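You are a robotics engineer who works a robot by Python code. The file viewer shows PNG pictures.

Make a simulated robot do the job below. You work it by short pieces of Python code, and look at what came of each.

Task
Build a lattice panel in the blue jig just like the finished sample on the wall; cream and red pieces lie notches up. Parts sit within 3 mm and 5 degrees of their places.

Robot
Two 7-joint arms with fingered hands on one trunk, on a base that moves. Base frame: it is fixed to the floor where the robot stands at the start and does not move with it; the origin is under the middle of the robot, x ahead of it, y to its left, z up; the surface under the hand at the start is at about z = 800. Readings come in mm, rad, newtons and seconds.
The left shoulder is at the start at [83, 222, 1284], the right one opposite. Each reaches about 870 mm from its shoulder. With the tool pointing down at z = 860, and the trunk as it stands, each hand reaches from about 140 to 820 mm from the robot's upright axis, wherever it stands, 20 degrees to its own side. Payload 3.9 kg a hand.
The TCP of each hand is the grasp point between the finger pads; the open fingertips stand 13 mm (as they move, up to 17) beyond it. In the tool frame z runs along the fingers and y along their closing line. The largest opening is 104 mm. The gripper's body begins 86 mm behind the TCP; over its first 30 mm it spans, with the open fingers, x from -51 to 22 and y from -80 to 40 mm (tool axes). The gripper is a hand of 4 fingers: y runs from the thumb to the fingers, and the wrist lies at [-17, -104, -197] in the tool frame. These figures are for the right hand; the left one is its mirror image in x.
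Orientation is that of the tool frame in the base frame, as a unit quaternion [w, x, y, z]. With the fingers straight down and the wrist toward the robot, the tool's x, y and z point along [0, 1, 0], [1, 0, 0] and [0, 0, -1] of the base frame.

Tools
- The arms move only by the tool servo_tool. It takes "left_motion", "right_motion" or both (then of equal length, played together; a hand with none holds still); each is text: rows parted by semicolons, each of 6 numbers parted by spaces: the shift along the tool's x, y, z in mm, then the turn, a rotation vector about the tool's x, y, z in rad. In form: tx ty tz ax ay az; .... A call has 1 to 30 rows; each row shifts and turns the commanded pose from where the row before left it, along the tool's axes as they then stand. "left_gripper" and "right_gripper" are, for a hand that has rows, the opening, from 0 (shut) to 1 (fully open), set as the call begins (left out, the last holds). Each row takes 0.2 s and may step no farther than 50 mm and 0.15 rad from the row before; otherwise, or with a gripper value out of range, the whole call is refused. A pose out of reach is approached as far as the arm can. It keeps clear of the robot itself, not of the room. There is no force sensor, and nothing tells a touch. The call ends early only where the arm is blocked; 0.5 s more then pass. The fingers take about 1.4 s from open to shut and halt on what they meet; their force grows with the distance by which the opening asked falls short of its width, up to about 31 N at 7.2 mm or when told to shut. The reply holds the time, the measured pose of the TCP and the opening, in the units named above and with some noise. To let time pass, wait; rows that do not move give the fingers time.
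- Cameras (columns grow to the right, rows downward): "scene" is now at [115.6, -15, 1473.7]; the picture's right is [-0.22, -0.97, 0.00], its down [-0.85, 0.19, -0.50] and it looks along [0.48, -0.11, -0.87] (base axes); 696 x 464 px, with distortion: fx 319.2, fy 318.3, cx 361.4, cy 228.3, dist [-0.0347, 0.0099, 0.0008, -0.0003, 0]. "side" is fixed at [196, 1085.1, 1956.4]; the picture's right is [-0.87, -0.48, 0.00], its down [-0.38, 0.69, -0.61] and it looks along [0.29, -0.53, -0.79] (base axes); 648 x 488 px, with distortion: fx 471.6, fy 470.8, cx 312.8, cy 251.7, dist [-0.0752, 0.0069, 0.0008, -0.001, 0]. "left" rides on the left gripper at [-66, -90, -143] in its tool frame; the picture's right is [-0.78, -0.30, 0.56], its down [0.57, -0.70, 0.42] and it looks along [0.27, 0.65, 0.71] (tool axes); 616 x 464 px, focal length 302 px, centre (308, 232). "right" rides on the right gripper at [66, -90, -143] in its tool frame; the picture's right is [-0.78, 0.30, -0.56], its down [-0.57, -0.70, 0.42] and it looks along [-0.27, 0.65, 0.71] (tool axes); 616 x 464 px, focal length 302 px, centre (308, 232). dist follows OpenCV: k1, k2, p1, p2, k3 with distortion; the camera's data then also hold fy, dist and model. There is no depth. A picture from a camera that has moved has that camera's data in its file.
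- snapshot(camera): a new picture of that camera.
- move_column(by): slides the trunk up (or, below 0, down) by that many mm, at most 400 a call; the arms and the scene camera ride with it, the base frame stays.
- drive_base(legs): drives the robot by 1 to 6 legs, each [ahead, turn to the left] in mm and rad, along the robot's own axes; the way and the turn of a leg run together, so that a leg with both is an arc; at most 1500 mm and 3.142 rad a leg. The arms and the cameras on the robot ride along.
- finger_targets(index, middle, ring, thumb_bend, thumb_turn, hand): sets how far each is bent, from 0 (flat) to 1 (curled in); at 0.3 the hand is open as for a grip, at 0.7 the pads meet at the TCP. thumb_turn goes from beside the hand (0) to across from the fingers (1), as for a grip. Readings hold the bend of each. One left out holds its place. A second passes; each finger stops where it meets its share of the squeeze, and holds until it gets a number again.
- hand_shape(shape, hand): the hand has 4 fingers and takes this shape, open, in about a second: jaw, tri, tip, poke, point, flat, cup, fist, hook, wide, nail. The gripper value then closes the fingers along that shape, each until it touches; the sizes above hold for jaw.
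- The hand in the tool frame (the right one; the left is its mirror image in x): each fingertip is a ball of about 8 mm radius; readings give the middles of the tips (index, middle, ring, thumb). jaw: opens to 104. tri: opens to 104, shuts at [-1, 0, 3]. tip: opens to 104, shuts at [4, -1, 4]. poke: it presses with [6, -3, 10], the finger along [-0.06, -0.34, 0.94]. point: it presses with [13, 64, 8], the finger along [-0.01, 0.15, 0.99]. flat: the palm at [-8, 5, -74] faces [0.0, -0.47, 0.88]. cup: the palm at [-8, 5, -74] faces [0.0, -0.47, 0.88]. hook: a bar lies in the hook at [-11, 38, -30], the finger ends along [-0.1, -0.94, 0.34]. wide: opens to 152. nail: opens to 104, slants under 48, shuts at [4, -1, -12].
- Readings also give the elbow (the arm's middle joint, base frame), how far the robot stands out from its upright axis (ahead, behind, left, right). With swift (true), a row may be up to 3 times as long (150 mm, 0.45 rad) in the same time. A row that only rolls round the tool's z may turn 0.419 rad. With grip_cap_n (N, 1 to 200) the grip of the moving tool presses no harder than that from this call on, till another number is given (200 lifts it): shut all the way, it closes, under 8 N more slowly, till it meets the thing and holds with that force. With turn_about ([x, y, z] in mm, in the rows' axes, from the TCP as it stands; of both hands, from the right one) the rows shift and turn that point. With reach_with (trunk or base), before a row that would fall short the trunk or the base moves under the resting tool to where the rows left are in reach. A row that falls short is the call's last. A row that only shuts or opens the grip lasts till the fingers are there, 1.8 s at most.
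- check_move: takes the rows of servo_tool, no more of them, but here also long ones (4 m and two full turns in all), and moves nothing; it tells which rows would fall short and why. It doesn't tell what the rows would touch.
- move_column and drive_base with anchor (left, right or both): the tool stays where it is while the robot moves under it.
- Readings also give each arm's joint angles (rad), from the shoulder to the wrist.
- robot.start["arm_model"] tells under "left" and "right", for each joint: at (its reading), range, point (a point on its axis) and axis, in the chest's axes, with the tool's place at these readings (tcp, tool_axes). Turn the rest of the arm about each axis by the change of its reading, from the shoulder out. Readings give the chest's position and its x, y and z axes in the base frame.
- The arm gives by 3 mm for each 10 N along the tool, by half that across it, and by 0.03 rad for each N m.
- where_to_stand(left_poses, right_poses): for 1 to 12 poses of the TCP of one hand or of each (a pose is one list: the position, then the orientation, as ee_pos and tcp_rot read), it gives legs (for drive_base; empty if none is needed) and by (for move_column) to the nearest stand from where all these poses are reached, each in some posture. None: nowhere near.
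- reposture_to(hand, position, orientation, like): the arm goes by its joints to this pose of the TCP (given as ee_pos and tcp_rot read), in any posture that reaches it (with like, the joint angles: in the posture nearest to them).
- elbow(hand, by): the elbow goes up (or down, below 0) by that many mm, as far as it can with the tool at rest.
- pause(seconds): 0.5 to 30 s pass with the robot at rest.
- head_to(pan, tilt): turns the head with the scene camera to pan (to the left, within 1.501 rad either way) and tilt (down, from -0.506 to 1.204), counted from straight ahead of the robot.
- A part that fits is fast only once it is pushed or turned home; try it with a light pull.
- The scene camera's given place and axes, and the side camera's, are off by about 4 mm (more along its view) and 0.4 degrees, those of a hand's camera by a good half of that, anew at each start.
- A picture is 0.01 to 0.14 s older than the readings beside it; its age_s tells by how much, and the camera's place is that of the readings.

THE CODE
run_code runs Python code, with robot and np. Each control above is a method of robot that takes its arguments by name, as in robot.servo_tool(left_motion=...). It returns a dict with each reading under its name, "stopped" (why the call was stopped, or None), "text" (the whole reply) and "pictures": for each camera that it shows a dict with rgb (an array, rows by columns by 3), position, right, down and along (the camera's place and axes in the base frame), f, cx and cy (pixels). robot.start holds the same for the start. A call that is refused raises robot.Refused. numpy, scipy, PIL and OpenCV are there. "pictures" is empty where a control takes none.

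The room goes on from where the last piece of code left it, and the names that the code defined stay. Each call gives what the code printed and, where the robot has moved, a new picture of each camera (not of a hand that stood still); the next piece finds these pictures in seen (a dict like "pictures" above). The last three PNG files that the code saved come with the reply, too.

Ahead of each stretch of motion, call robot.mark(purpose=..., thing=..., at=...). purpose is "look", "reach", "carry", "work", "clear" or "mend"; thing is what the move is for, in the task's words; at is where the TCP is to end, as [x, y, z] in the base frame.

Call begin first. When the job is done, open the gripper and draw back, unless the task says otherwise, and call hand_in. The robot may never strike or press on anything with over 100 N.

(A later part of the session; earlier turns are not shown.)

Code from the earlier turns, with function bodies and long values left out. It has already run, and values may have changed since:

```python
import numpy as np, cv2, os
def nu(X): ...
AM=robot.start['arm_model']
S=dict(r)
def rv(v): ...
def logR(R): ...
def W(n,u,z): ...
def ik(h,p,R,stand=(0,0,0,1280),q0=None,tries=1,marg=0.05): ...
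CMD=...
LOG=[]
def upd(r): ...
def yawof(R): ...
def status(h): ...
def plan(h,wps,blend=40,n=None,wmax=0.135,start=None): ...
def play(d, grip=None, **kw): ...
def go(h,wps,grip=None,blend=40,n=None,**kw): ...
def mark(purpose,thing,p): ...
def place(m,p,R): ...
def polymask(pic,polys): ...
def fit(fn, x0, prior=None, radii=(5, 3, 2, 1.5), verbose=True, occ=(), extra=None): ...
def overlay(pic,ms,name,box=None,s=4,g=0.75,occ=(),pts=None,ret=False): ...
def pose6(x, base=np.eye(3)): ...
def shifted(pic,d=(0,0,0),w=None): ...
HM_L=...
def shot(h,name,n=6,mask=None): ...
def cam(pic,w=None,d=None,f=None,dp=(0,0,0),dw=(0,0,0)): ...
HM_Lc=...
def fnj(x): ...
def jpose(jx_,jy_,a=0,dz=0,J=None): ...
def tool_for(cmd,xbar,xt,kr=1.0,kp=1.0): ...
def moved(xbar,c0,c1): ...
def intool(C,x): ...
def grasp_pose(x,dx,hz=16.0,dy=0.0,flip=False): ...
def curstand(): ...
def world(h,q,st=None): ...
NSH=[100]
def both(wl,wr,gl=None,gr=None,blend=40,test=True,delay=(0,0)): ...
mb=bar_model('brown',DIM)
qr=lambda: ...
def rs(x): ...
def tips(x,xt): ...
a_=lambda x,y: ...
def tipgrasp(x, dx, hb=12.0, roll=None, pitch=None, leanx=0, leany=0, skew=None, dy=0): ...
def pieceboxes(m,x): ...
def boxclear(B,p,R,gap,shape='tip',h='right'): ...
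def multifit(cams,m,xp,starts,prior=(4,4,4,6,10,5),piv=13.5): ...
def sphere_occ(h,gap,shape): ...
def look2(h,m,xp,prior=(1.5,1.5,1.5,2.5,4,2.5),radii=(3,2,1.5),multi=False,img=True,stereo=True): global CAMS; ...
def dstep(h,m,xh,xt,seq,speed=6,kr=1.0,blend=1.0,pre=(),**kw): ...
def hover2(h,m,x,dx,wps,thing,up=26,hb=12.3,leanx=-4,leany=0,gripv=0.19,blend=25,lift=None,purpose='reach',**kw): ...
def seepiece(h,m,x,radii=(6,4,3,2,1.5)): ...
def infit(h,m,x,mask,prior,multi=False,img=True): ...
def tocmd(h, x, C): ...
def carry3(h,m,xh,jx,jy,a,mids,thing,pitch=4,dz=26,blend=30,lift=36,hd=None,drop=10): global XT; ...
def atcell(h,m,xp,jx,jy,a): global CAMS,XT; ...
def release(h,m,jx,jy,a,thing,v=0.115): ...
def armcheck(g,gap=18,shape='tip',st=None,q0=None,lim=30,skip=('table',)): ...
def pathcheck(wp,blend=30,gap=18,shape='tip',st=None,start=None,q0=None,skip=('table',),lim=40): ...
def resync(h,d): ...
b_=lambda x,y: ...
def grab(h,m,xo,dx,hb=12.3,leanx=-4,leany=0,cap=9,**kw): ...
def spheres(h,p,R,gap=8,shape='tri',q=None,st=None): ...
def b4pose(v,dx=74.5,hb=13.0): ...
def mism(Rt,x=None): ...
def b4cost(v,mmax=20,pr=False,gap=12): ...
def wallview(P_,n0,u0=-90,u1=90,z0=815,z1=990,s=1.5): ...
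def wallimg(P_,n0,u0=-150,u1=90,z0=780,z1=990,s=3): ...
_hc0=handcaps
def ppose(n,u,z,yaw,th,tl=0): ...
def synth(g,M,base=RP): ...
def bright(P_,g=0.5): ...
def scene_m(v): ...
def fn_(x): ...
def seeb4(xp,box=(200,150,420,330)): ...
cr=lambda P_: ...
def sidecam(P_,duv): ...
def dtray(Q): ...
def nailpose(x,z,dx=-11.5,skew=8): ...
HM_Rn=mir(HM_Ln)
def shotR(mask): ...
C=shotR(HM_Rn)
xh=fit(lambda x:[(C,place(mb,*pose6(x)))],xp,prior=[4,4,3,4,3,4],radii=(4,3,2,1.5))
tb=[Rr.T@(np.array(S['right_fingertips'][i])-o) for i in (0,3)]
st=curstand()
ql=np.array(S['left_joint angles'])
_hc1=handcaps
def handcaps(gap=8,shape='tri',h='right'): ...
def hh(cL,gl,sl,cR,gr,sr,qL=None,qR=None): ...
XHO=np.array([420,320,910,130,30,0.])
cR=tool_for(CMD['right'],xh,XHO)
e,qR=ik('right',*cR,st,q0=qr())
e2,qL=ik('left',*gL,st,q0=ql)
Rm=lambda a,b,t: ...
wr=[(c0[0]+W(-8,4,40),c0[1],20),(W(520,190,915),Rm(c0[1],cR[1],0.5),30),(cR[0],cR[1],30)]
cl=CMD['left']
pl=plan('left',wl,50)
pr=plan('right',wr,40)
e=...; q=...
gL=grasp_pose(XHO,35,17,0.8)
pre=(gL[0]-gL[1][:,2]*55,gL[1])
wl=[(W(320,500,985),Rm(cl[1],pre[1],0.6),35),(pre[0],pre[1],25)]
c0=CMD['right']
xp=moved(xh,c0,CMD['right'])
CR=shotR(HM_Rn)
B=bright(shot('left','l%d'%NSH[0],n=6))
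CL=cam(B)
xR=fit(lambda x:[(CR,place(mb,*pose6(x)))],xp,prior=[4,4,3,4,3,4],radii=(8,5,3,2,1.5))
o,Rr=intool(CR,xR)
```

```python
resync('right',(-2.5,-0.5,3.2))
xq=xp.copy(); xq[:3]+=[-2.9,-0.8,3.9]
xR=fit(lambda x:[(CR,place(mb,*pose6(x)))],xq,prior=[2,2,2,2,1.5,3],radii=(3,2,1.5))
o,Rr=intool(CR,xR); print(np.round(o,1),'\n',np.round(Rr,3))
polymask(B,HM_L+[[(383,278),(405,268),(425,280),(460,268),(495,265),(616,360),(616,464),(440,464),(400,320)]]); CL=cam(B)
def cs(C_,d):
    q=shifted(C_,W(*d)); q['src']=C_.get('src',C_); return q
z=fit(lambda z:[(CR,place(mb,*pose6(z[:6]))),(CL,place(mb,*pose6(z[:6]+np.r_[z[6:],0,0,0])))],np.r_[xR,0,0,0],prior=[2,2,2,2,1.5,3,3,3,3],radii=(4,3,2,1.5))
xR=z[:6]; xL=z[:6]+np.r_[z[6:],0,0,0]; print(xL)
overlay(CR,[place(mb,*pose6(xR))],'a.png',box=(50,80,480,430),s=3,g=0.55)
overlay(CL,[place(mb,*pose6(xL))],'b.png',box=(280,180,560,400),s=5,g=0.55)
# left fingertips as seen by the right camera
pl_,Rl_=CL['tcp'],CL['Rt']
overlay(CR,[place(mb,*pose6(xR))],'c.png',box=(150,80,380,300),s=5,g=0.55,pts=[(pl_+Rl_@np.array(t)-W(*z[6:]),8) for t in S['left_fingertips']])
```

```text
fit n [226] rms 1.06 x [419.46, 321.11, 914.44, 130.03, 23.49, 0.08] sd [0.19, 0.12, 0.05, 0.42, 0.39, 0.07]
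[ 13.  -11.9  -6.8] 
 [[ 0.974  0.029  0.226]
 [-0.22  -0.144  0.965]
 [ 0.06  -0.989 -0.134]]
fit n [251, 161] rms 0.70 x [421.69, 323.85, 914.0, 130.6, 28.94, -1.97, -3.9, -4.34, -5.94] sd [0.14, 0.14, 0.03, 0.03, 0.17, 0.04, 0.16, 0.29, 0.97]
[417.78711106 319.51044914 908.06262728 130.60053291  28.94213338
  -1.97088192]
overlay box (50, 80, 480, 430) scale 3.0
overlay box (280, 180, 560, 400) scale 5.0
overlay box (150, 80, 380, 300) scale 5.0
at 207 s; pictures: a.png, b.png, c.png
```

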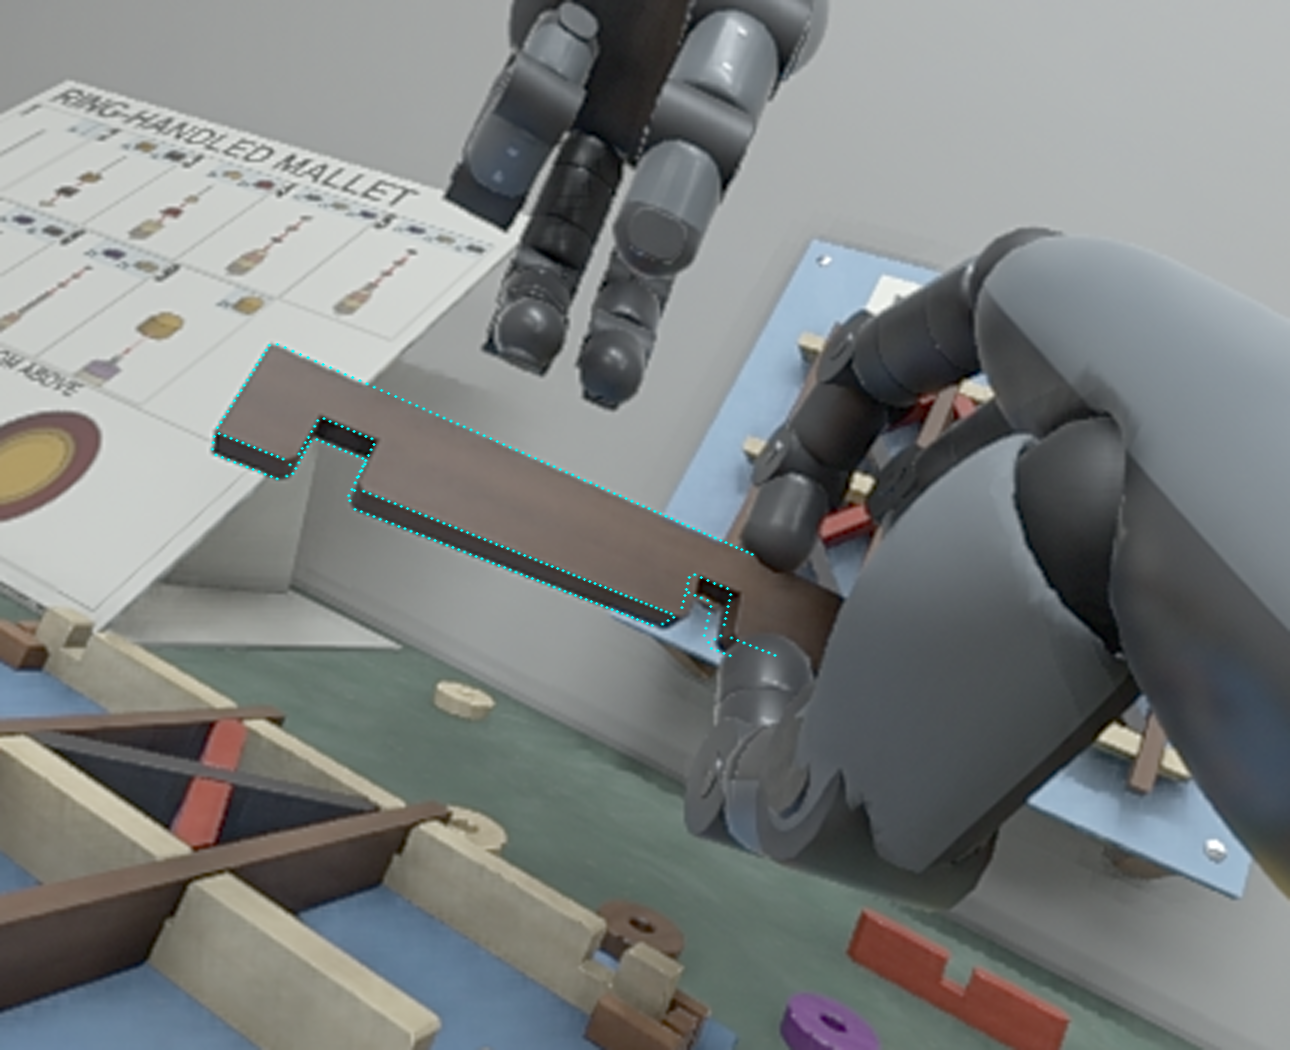

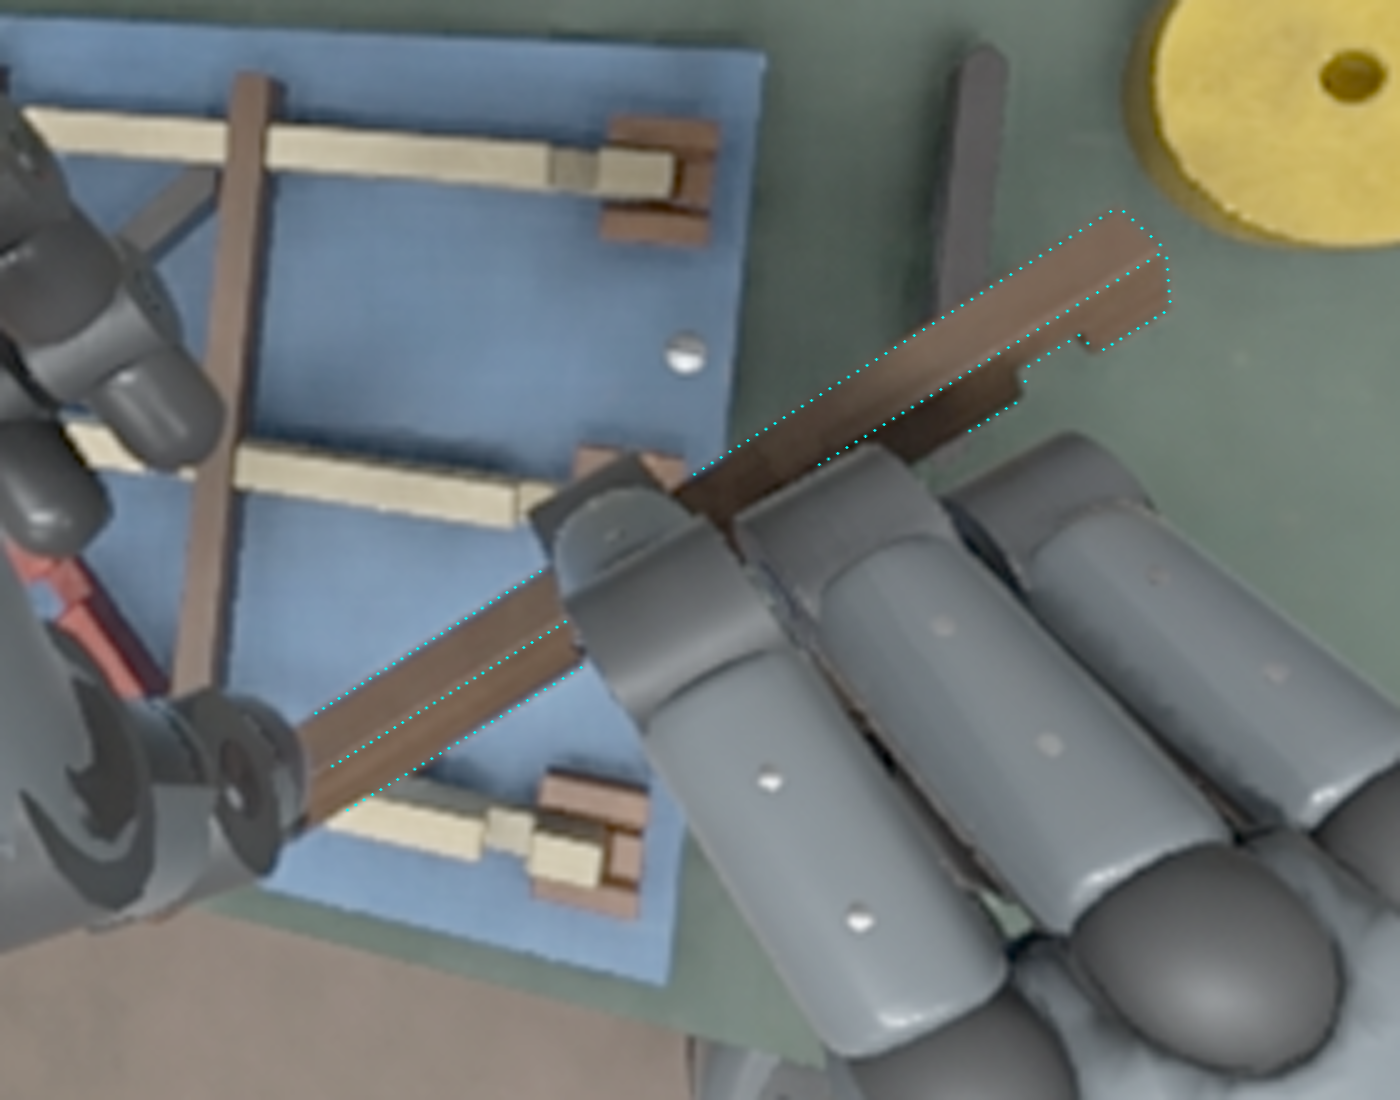

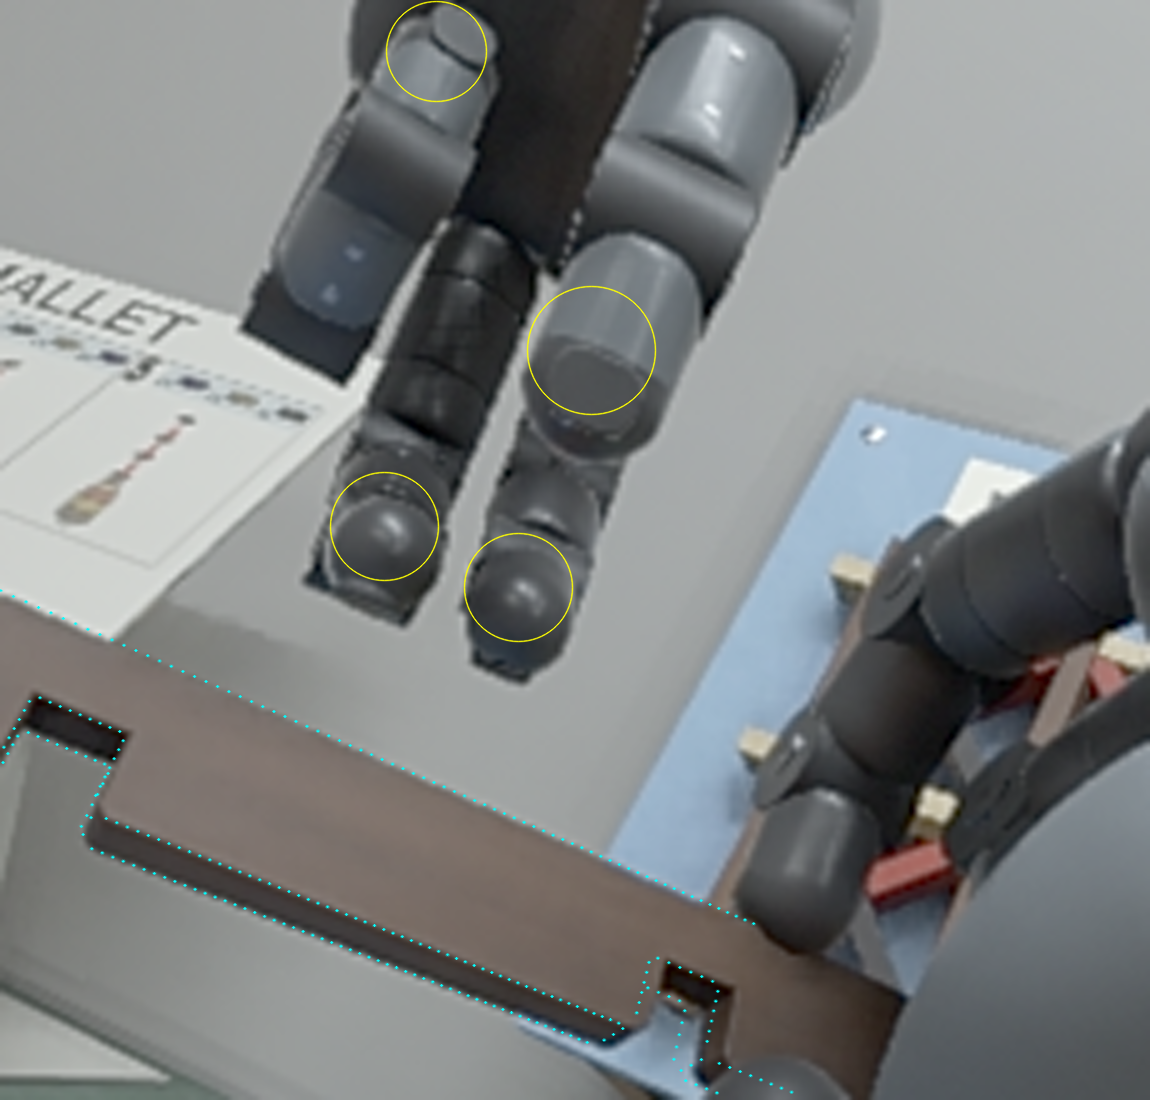

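```python
xL2=xL.copy(); xL2[:3]+=[1,1,2]
gL=grasp_pose(xL2,34,17,0.8)
mark('mend','brown bar, hand-over to turn it notches down',gL[0])
go('left',[(gL[0]-gL[1][:,2]*25,gL[1],20),(gL[0],gL[1],12)],blend=8)
CR=shotR(HM_Rn+[[(195,140),(280,140),(275,265),(195,250)]])
NSH[0]+=1; B=bright(shot('left','l%d'%NSH[0],n=6)); polymask(B,HM_L); CL=cam(B)
overlay(CR,[place(mb,*pose6(xR))],'a.png',box=(100,130,380,330),s=5,g=0.55,pts=[(CL['tcp']+CL['Rt']@np.array(t)-W(*z[6:]),8) for t in S['left_fingertips']])
overlay(CL,[place(mb,*pose6(xL))],'b.png',box=(240,130,600,400),s=4,g=0.55,pts=[(CL['tcp']+CL['Rt']@np.array(t),8) for t in S['left_fingertips']])
```

```text
left t 208.6 nu [405.1 350.9 926.2] yaw 41.73 err [ 1.3 -0.9  0.5] rot [-0.07  0.19  0.02] gap 27.1 stopped None
   tips [[-9.1, 22.0, 4.4], [11.0, 22.7, 3.9], [30.1, -6.9, -54.5], [0.0, -23.5, 2.9]] q [1.075, 0.421, -1.197, 1.522, 1.004, -1.511, 1.175] elbow [  60.8  435.3 1166.4] chest [-0.5, 0.2, 1277.2]
overlay box (100, 130, 380, 330) scale 5.0
overlay box (240, 130, 600, 400) scale 4.0
at 209 s; pictures: scene, left, side, a.png, b.png
```

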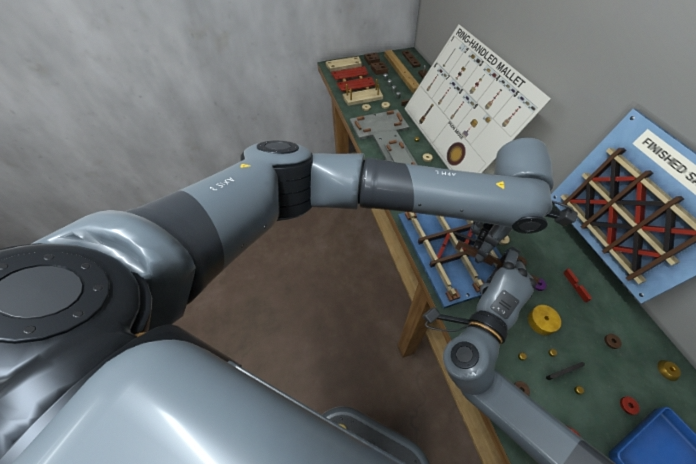

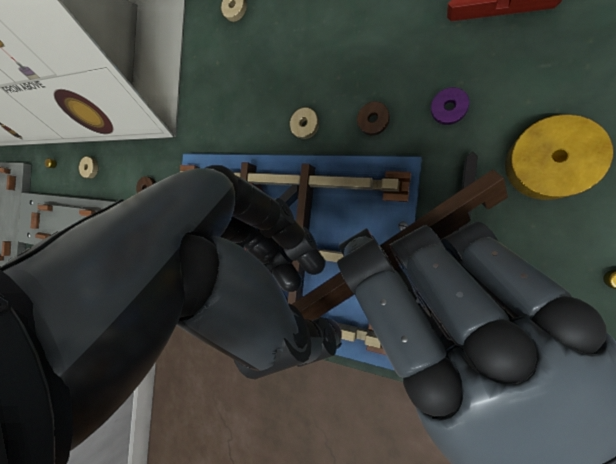

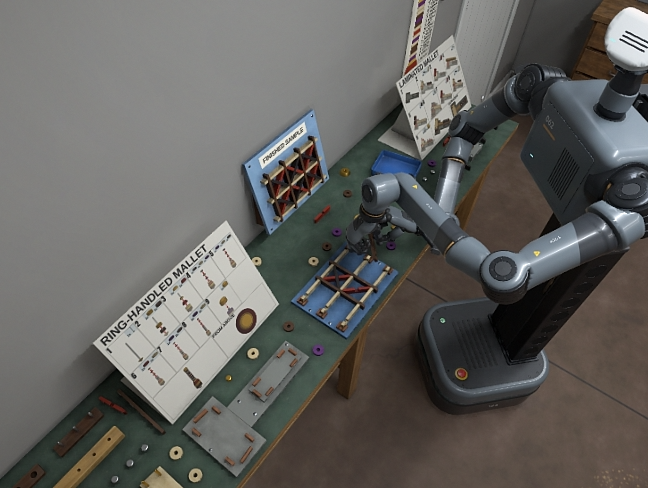

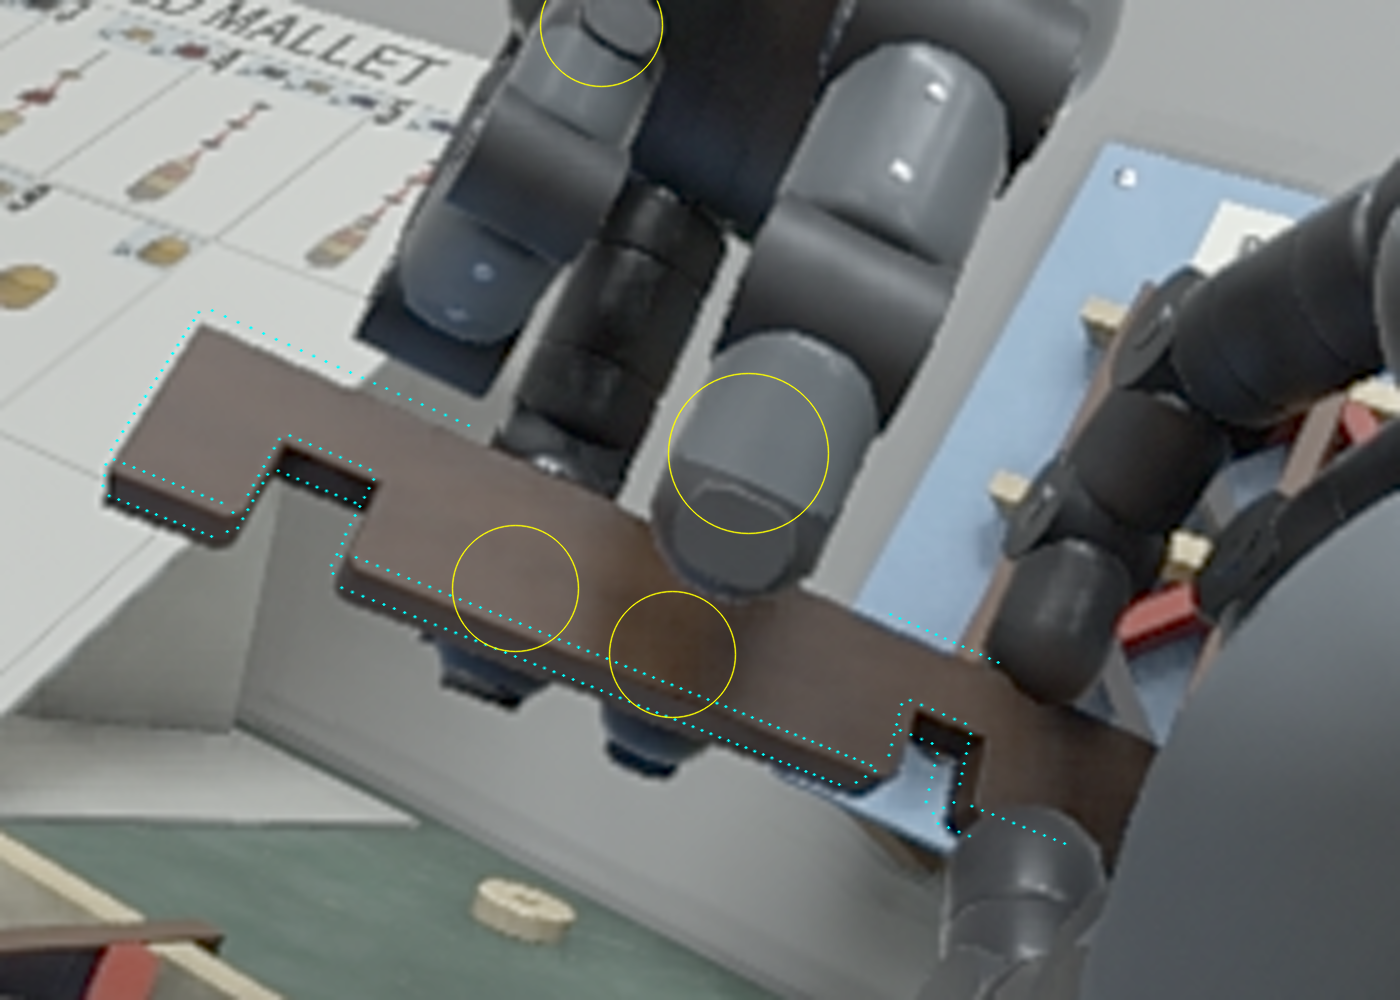

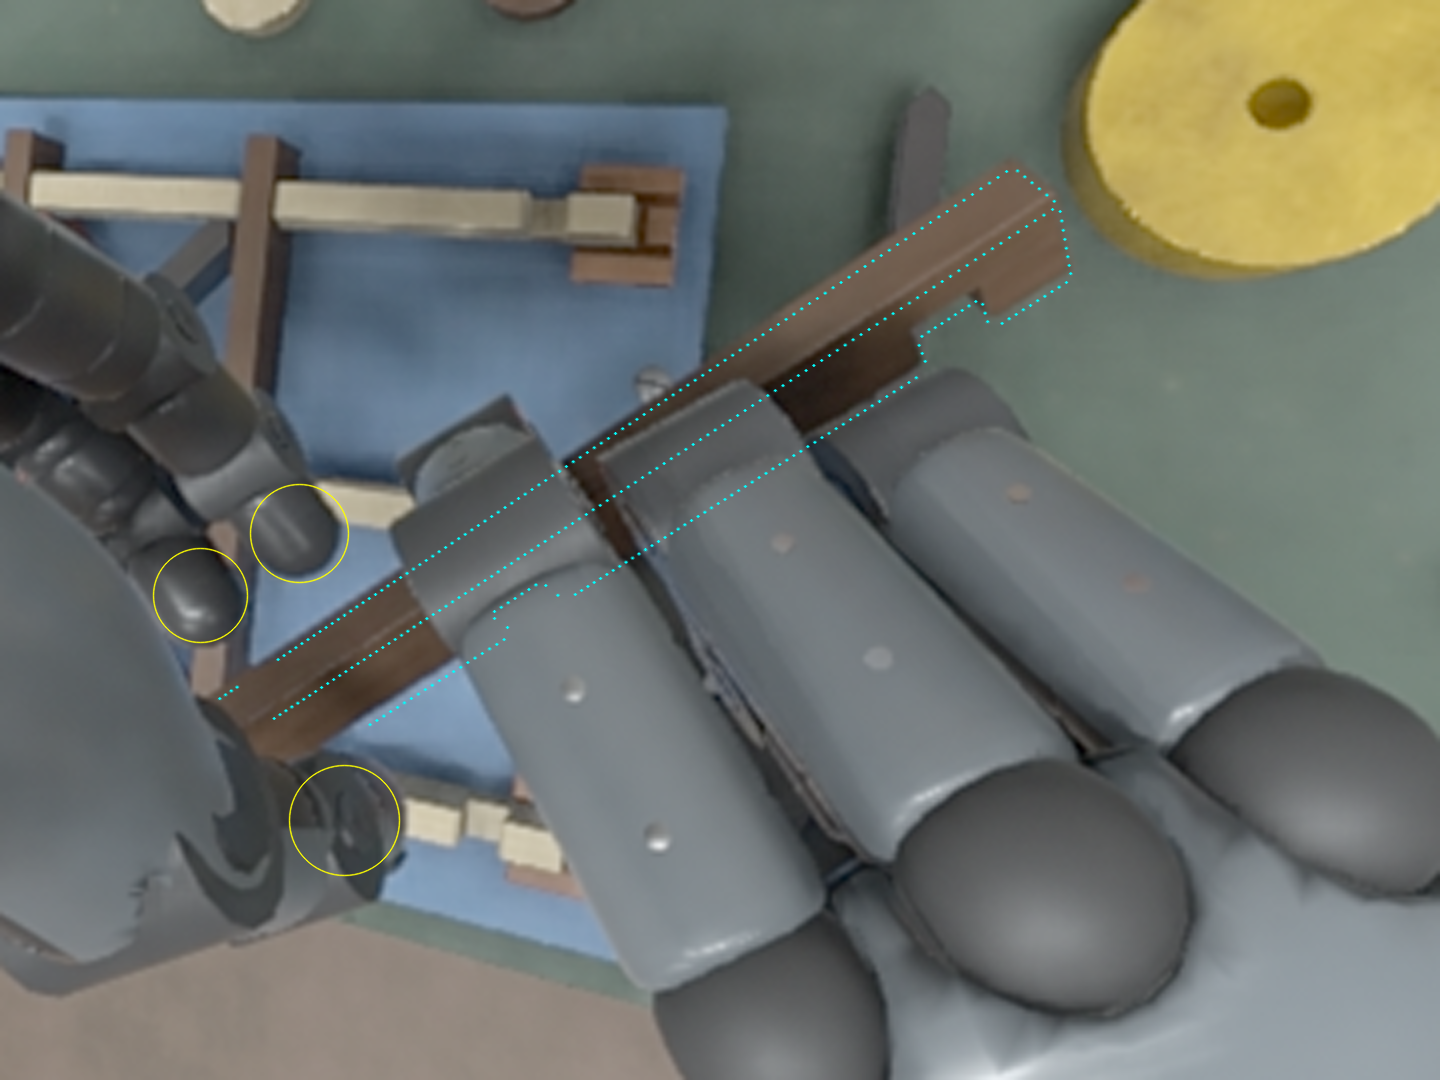

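```python
polymask(B,HM_L+[[(336,258),(338,243),(367,227),(382,243),(428,222),(442,238),(480,220),(616,310),(616,464),(440,464),(390,360)]]); CL=cam(B)
xR2=fit(lambda x:[(CR,place(mb,*pose6(x)))],xR+[-1,-1,-1,0,0,0],prior=[2,2,2,1,1.5,1],radii=(3,2,1.5))
xL3=fit(lambda x:[(CL,place(mb,*pose6(x)))],xL+[1,1,1,0,0,0],prior=[2,2,3,1,2,1],radii=(3,2,1.5))
o,Rr=intool(CL,xL3); print('tips in bar (left cam)',np.round([Rr.T@(np.array(S['left_fingertips'][i])-o) for i in (0,1,3)],1), 'tcp',np.round(Rr.T@(-o),1))
p1,R1_=pose6(xR2); p2,R2_=pose6(xL3); mp=lambda X:p1+R1_@(R2_.T@(X-p2))
overlay(CR,[place(mb,*pose6(xR2))],'a.png',box=(100,130,380,330),s=5,g=0.55,pts=[(mp(CL['tcp']+CL['Rt']@np.array(t)),8) for t in S['left_fingertips']])
overlay(CL,[place(mb,*pose6(xL3))],'b.png',box=(240,130,600,400),s=4,g=0.55)
```

```text
fit n [222] rms 0.81 x [420.62, 322.08, 913.4, 130.02, 30.21, -1.71] sd [0.17, 0.13, 0.04, 0.31, 0.27, 0.05]
fit n [168] rms 0.58 x [419.21, 319.76, 906.6, 130.53, 29.14, -0.6] sd [0.11, 0.14, 0.68, 0.03, 0.21, 0.47]
tips in bar (left cam) [[ 25.3 -20.6  16.9]
 [ 45.4 -21.1  17.8]
 [ 33.9  25.   18.6]] tcp [34.1  1.5 21.5]
overlay box (100, 130, 380, 330) scale 5.0
overlay box (240, 130, 600, 400) scale 4.0
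at 209 s; pictures: a.png, b.png
```

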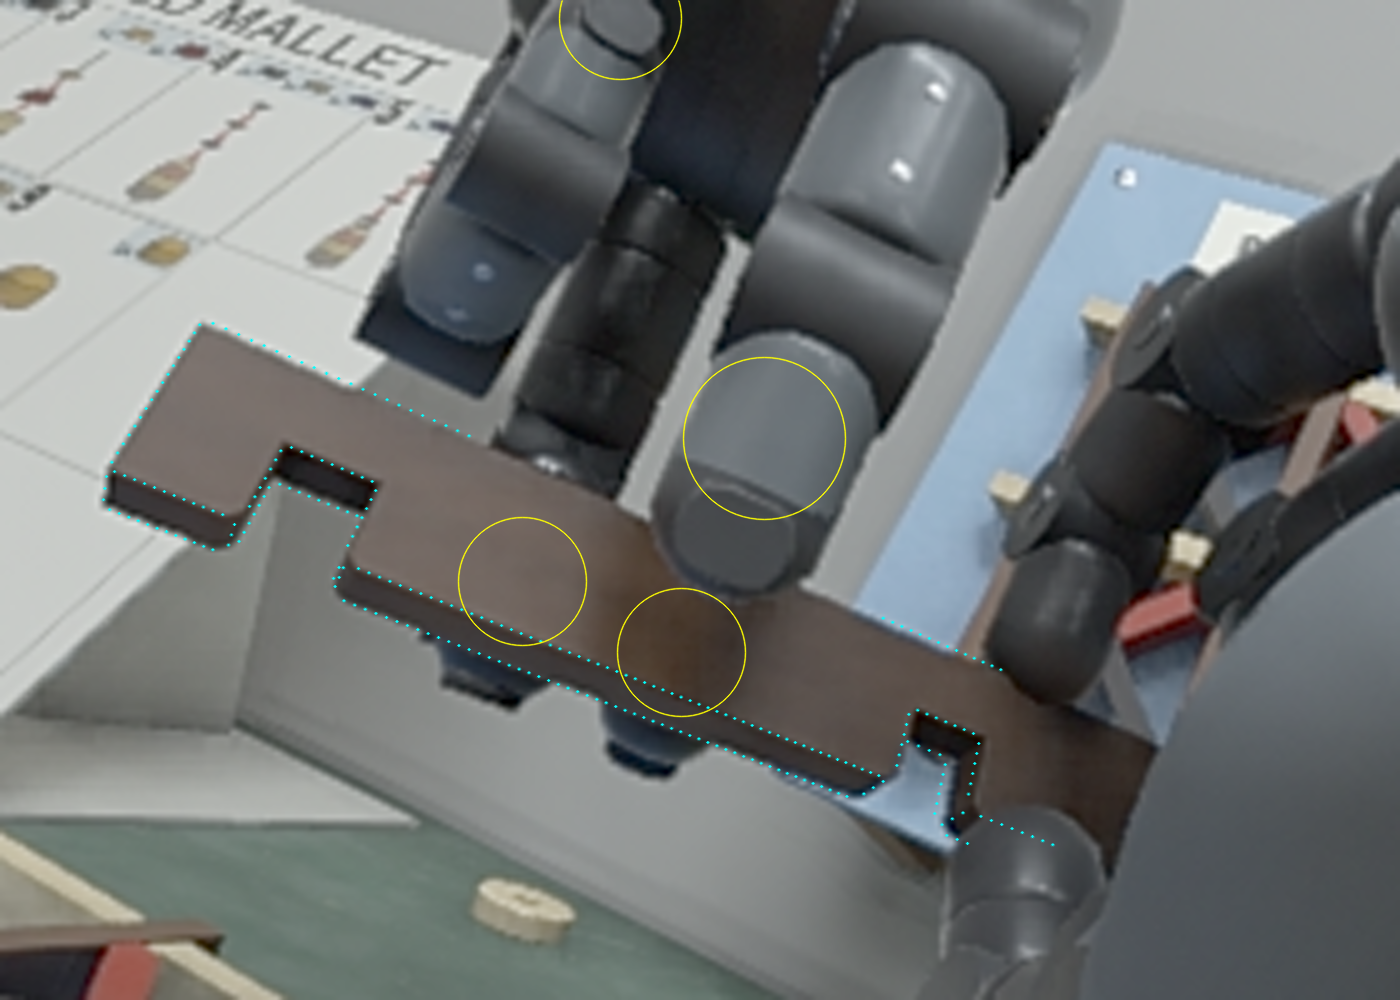

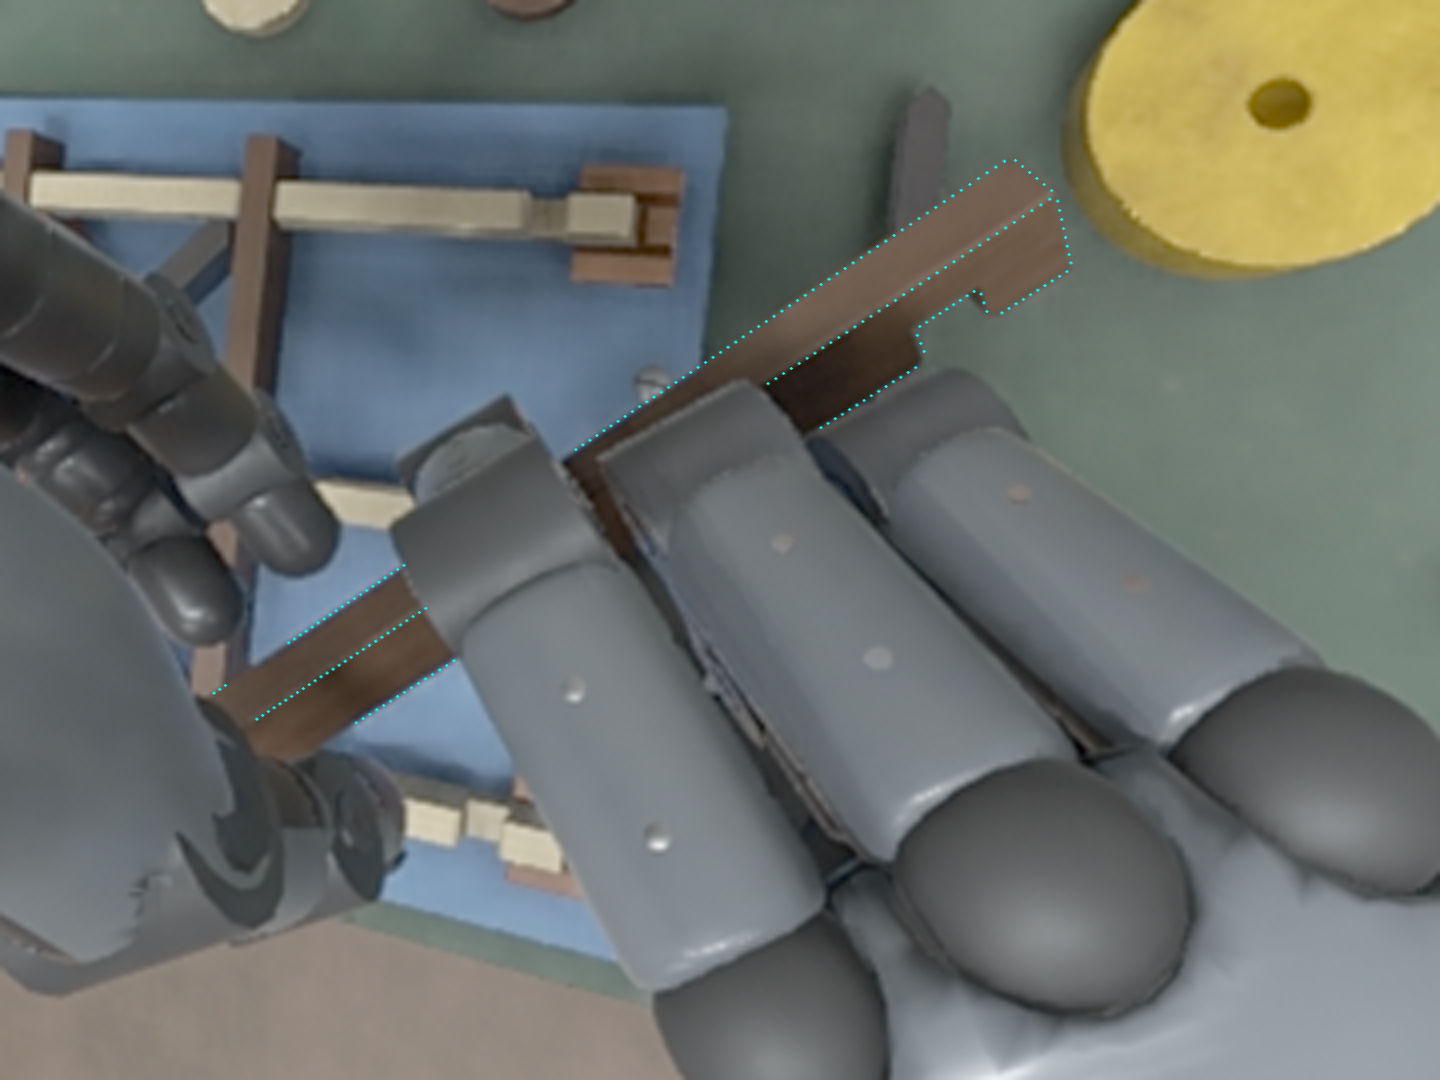

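```python
c=CMD['left']; c1=(c[0]+c[1][:,1]*1.5,c[1])
play({'left':[c1]*3},{'left':0},grip_cap_n=14); status('left'); status('right')
CR=shotR(HM_Rn+[[(195,140),(280,140),(275,265),(195,250)]])
NSH[0]+=1; B=bright(shot('left','l%d'%NSH[0],n=6)); polymask(B,HM_Lc); CL=cam(B)
overlay(CR,[place(mb,*pose6(xR2))],'a.png',box=(100,130,380,330),s=5,g=0.55)
overlay(CL,[place(mb,*pose6(xL3))],'b.png',box=(240,130,600,400),s=4,g=0.55,pts=[(CL['tcp']+CL['Rt']@np.array(t),8) for t in S['left_fingertips']])
```

```text
left t 209.7 nu [406.  353.2 926.4] yaw 41.66 err [1.2 0.6 1.4] rot [-0.19  0.25 -0.02] gap 0.5 stopped None
   tips [[-8.4, 8.7, 4.3], [10.6, 9.6, 4.1], [30.1, -6.9, -54.5], [0.2, -12.4, 4.2]] q [1.075, 0.419, -1.197, 1.515, 1.004, -1.508, 1.169] elbow [  59.5  434.3 1164.6] chest [-0.4, 0.1, 1277.3]
right t 209.7 nu [439.4 317.2 916.1] yaw 17.25 err [ 1.6  0.  -1.2] rot [0.26 0.2  0.34] gap 12.6 stopped None
   tips [[7.6, 11.7, -12.0], [-11.2, -1.1, -55.8], [-30.6, -4.7, -62.7], [0.7, -17.2, -13.2]] q [0.281, 0.614, -1.216, 1.604, -1.257, -1.347, 2.246] elbow [ 373.5 -139.2 1041.3] chest [-0.4, 0.1, 1277.3]
overlay box (100, 130, 380, 330) scale 5.0
overlay box (240, 130, 600, 400) scale 4.0
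at 210 s; pictures: scene, left, side, a.png, b.png
```

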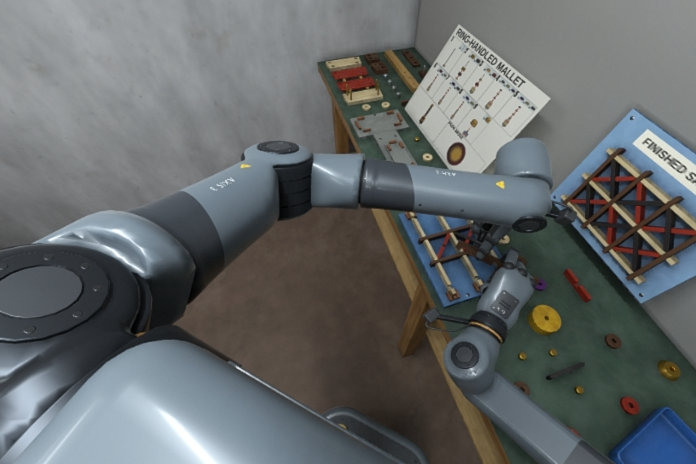

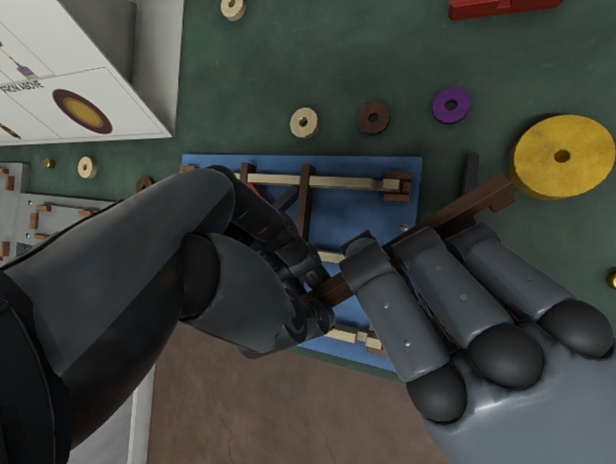

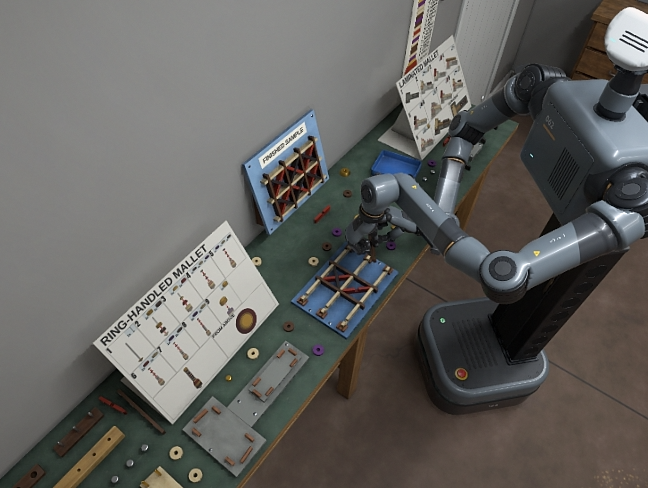

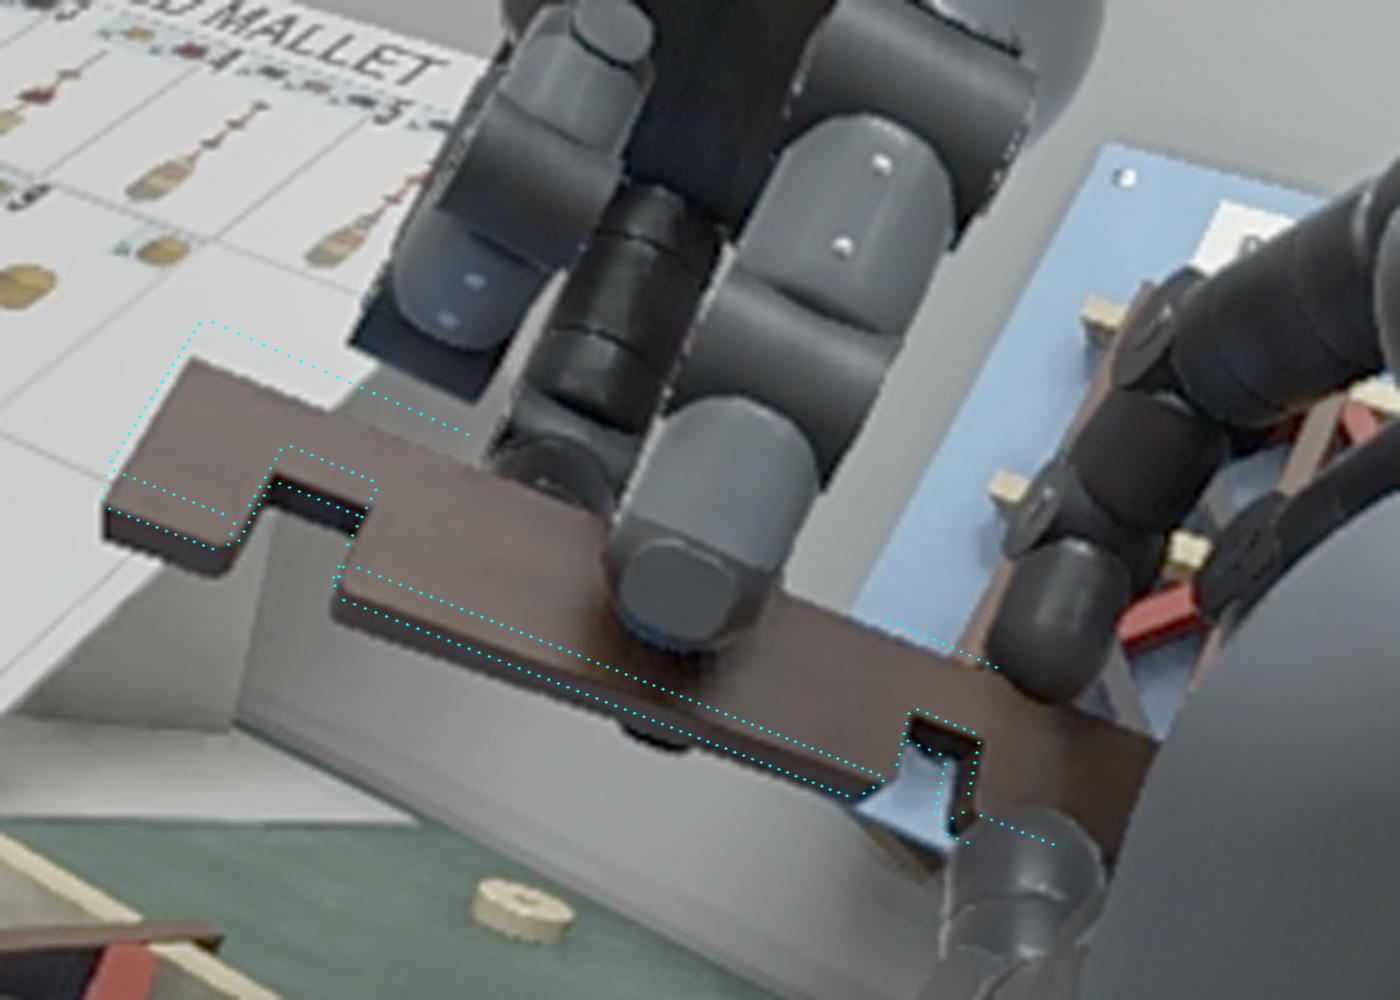

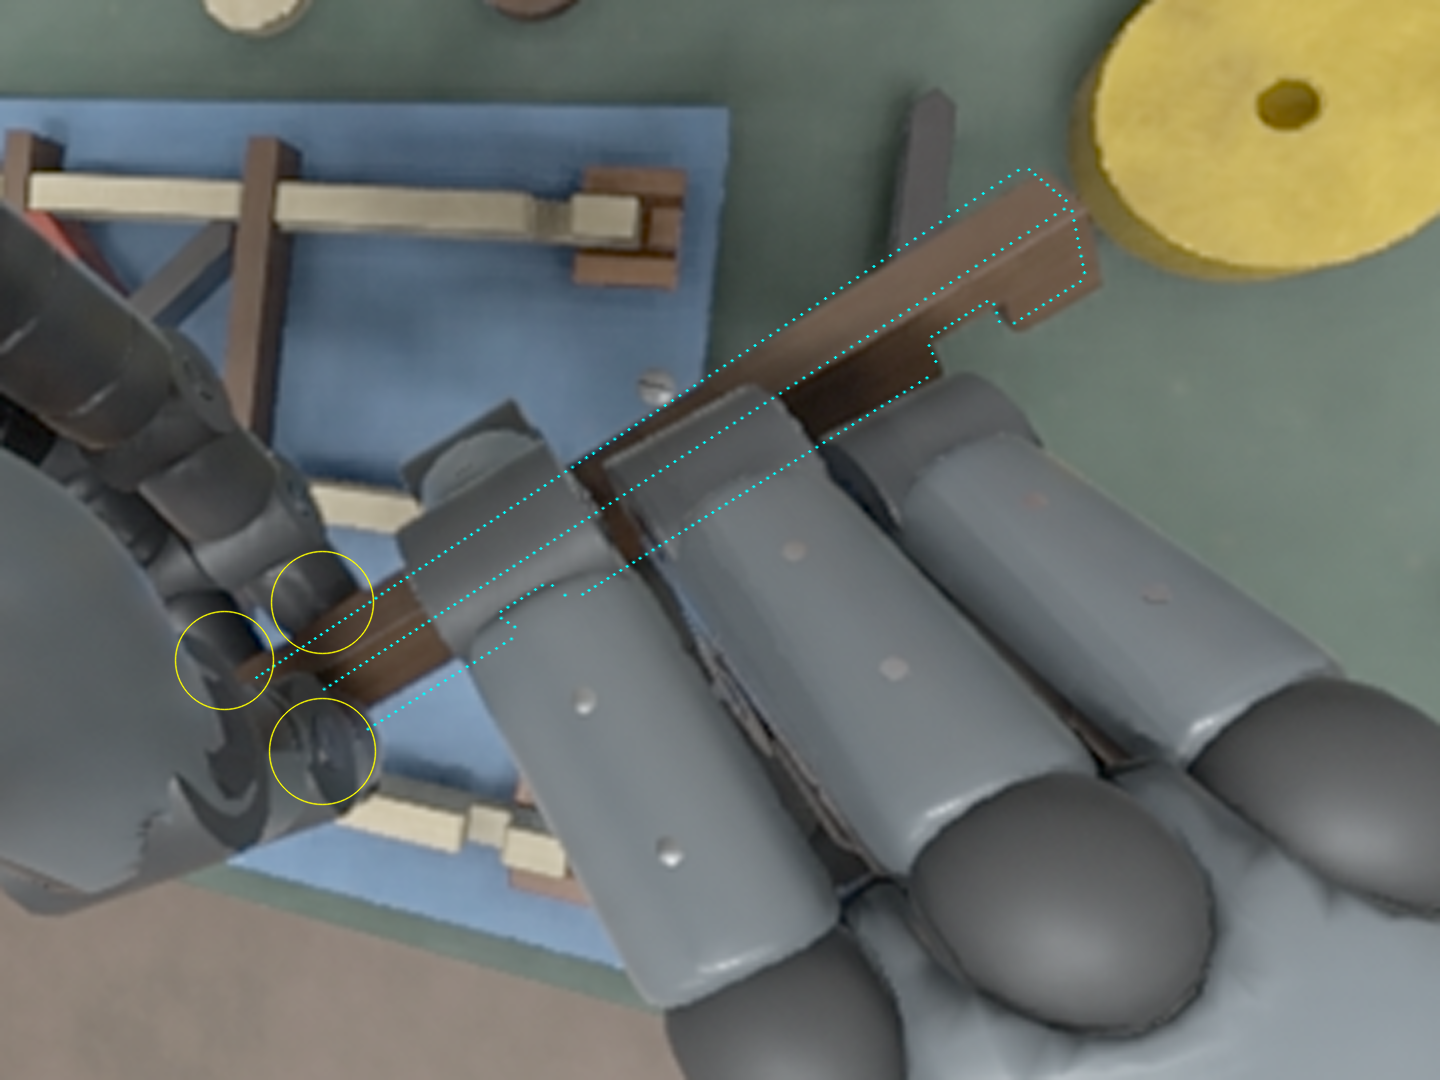

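```python
last=None
for L in LOG:
    if L.get('right_shape')=='tri' and L['right_finger_gap']<10:
        k=(L['right_finger_gap'],tuple(map(tuple,L['right_fingertips'])))
        if k!=last: print(L['clock'],L['right_finger_gap'],[L['right_fingertips'][i] for i in (0,1,3)])
        last=k
r=robot.snapshot(camera='left'); print(r['text'])
```

```text
44.4 2.1 [[7.1, 9.3, 3.7], [-10.4, 8.4, 3.7], [-0.6, -9.7, 3.1]]
46.0 3.5 [[7.1, 9.3, 3.7], [-10.4, 8.4, 3.7], [0.2, -9.6, 2.2]]
49.3 3.5 [[7.2, 7.9, 4.2], [-11.7, 8.1, 3.5], [0.3, -11.5, 2.0]]
50.8 2.8 [[7.2, 7.9, 4.2], [-11.7, 8.1, 3.5], [0.2, -11.2, 3.2]]
51.9 2.4 [[7.2, 7.9, 4.2], [-11.7, 8.1, 3.5], [0.2, -11.2, 3.2]]
63.3 1.6 [[7.5, 7.1, 4.4], [-11.2, 8.1, 4.4], [-0.9, -11.3, 4.0]]
67.0 0.0 [[7.3, 7.6, 5.0], [-11.2, 8.1, 4.4], [0.3, -11.1, 2.7]]
71.0 0.2 [[7.3, 7.6, 5.0], [-11.2, 8.1, 4.4], [0.3, -11.1, 2.7]]
78.9 2.1 [[8.0, 9.4, 4.7], [-10.8, 8.7, 4.1], [-1.0, -9.4, 2.4]]
82.4 2.1 [[8.0, 9.4, 4.7], [-10.8, 8.7, 4.1], [-1.0, -9.4, 2.4]]
83.7 3.6 [[7.0, 9.6, 3.8], [-11.2, 8.8, 3.6], [-0.3, -9.6, 1.9]]
93.1 2.5 [[6.8, 6.9, 4.6], [-11.1, 7.9, 4.7], [-0.8, -12.4, 2.8]]
96.7 2.1 [[7.1, 7.7, 4.8], [-11.1, 7.9, 4.7], [-0.5, -10.5, 3.4]]
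97.4 1.9 [[7.1, 7.7, 4.8], [-11.1, 7.9, 4.7], [0.5, -10.3, 1.9]]
104.6 3.0 [[7.1, 7.3, 3.1], [-10.9, 5.4, 3.9], [1.5, -6.9, 1.4]]
107.3 0.2 [[6.9, 4.7, 3.5], [-10.7, 3.8, 3.1], [-0.2, -5.6, 2.7]]
108.4 0.2 [[7.0, 4.0, 3.2], [-10.3, 3.3, 4.2], [0.1, -6.7, 2.1]]
taken
at 210 s; pictures: none, as the robot has not moved
```

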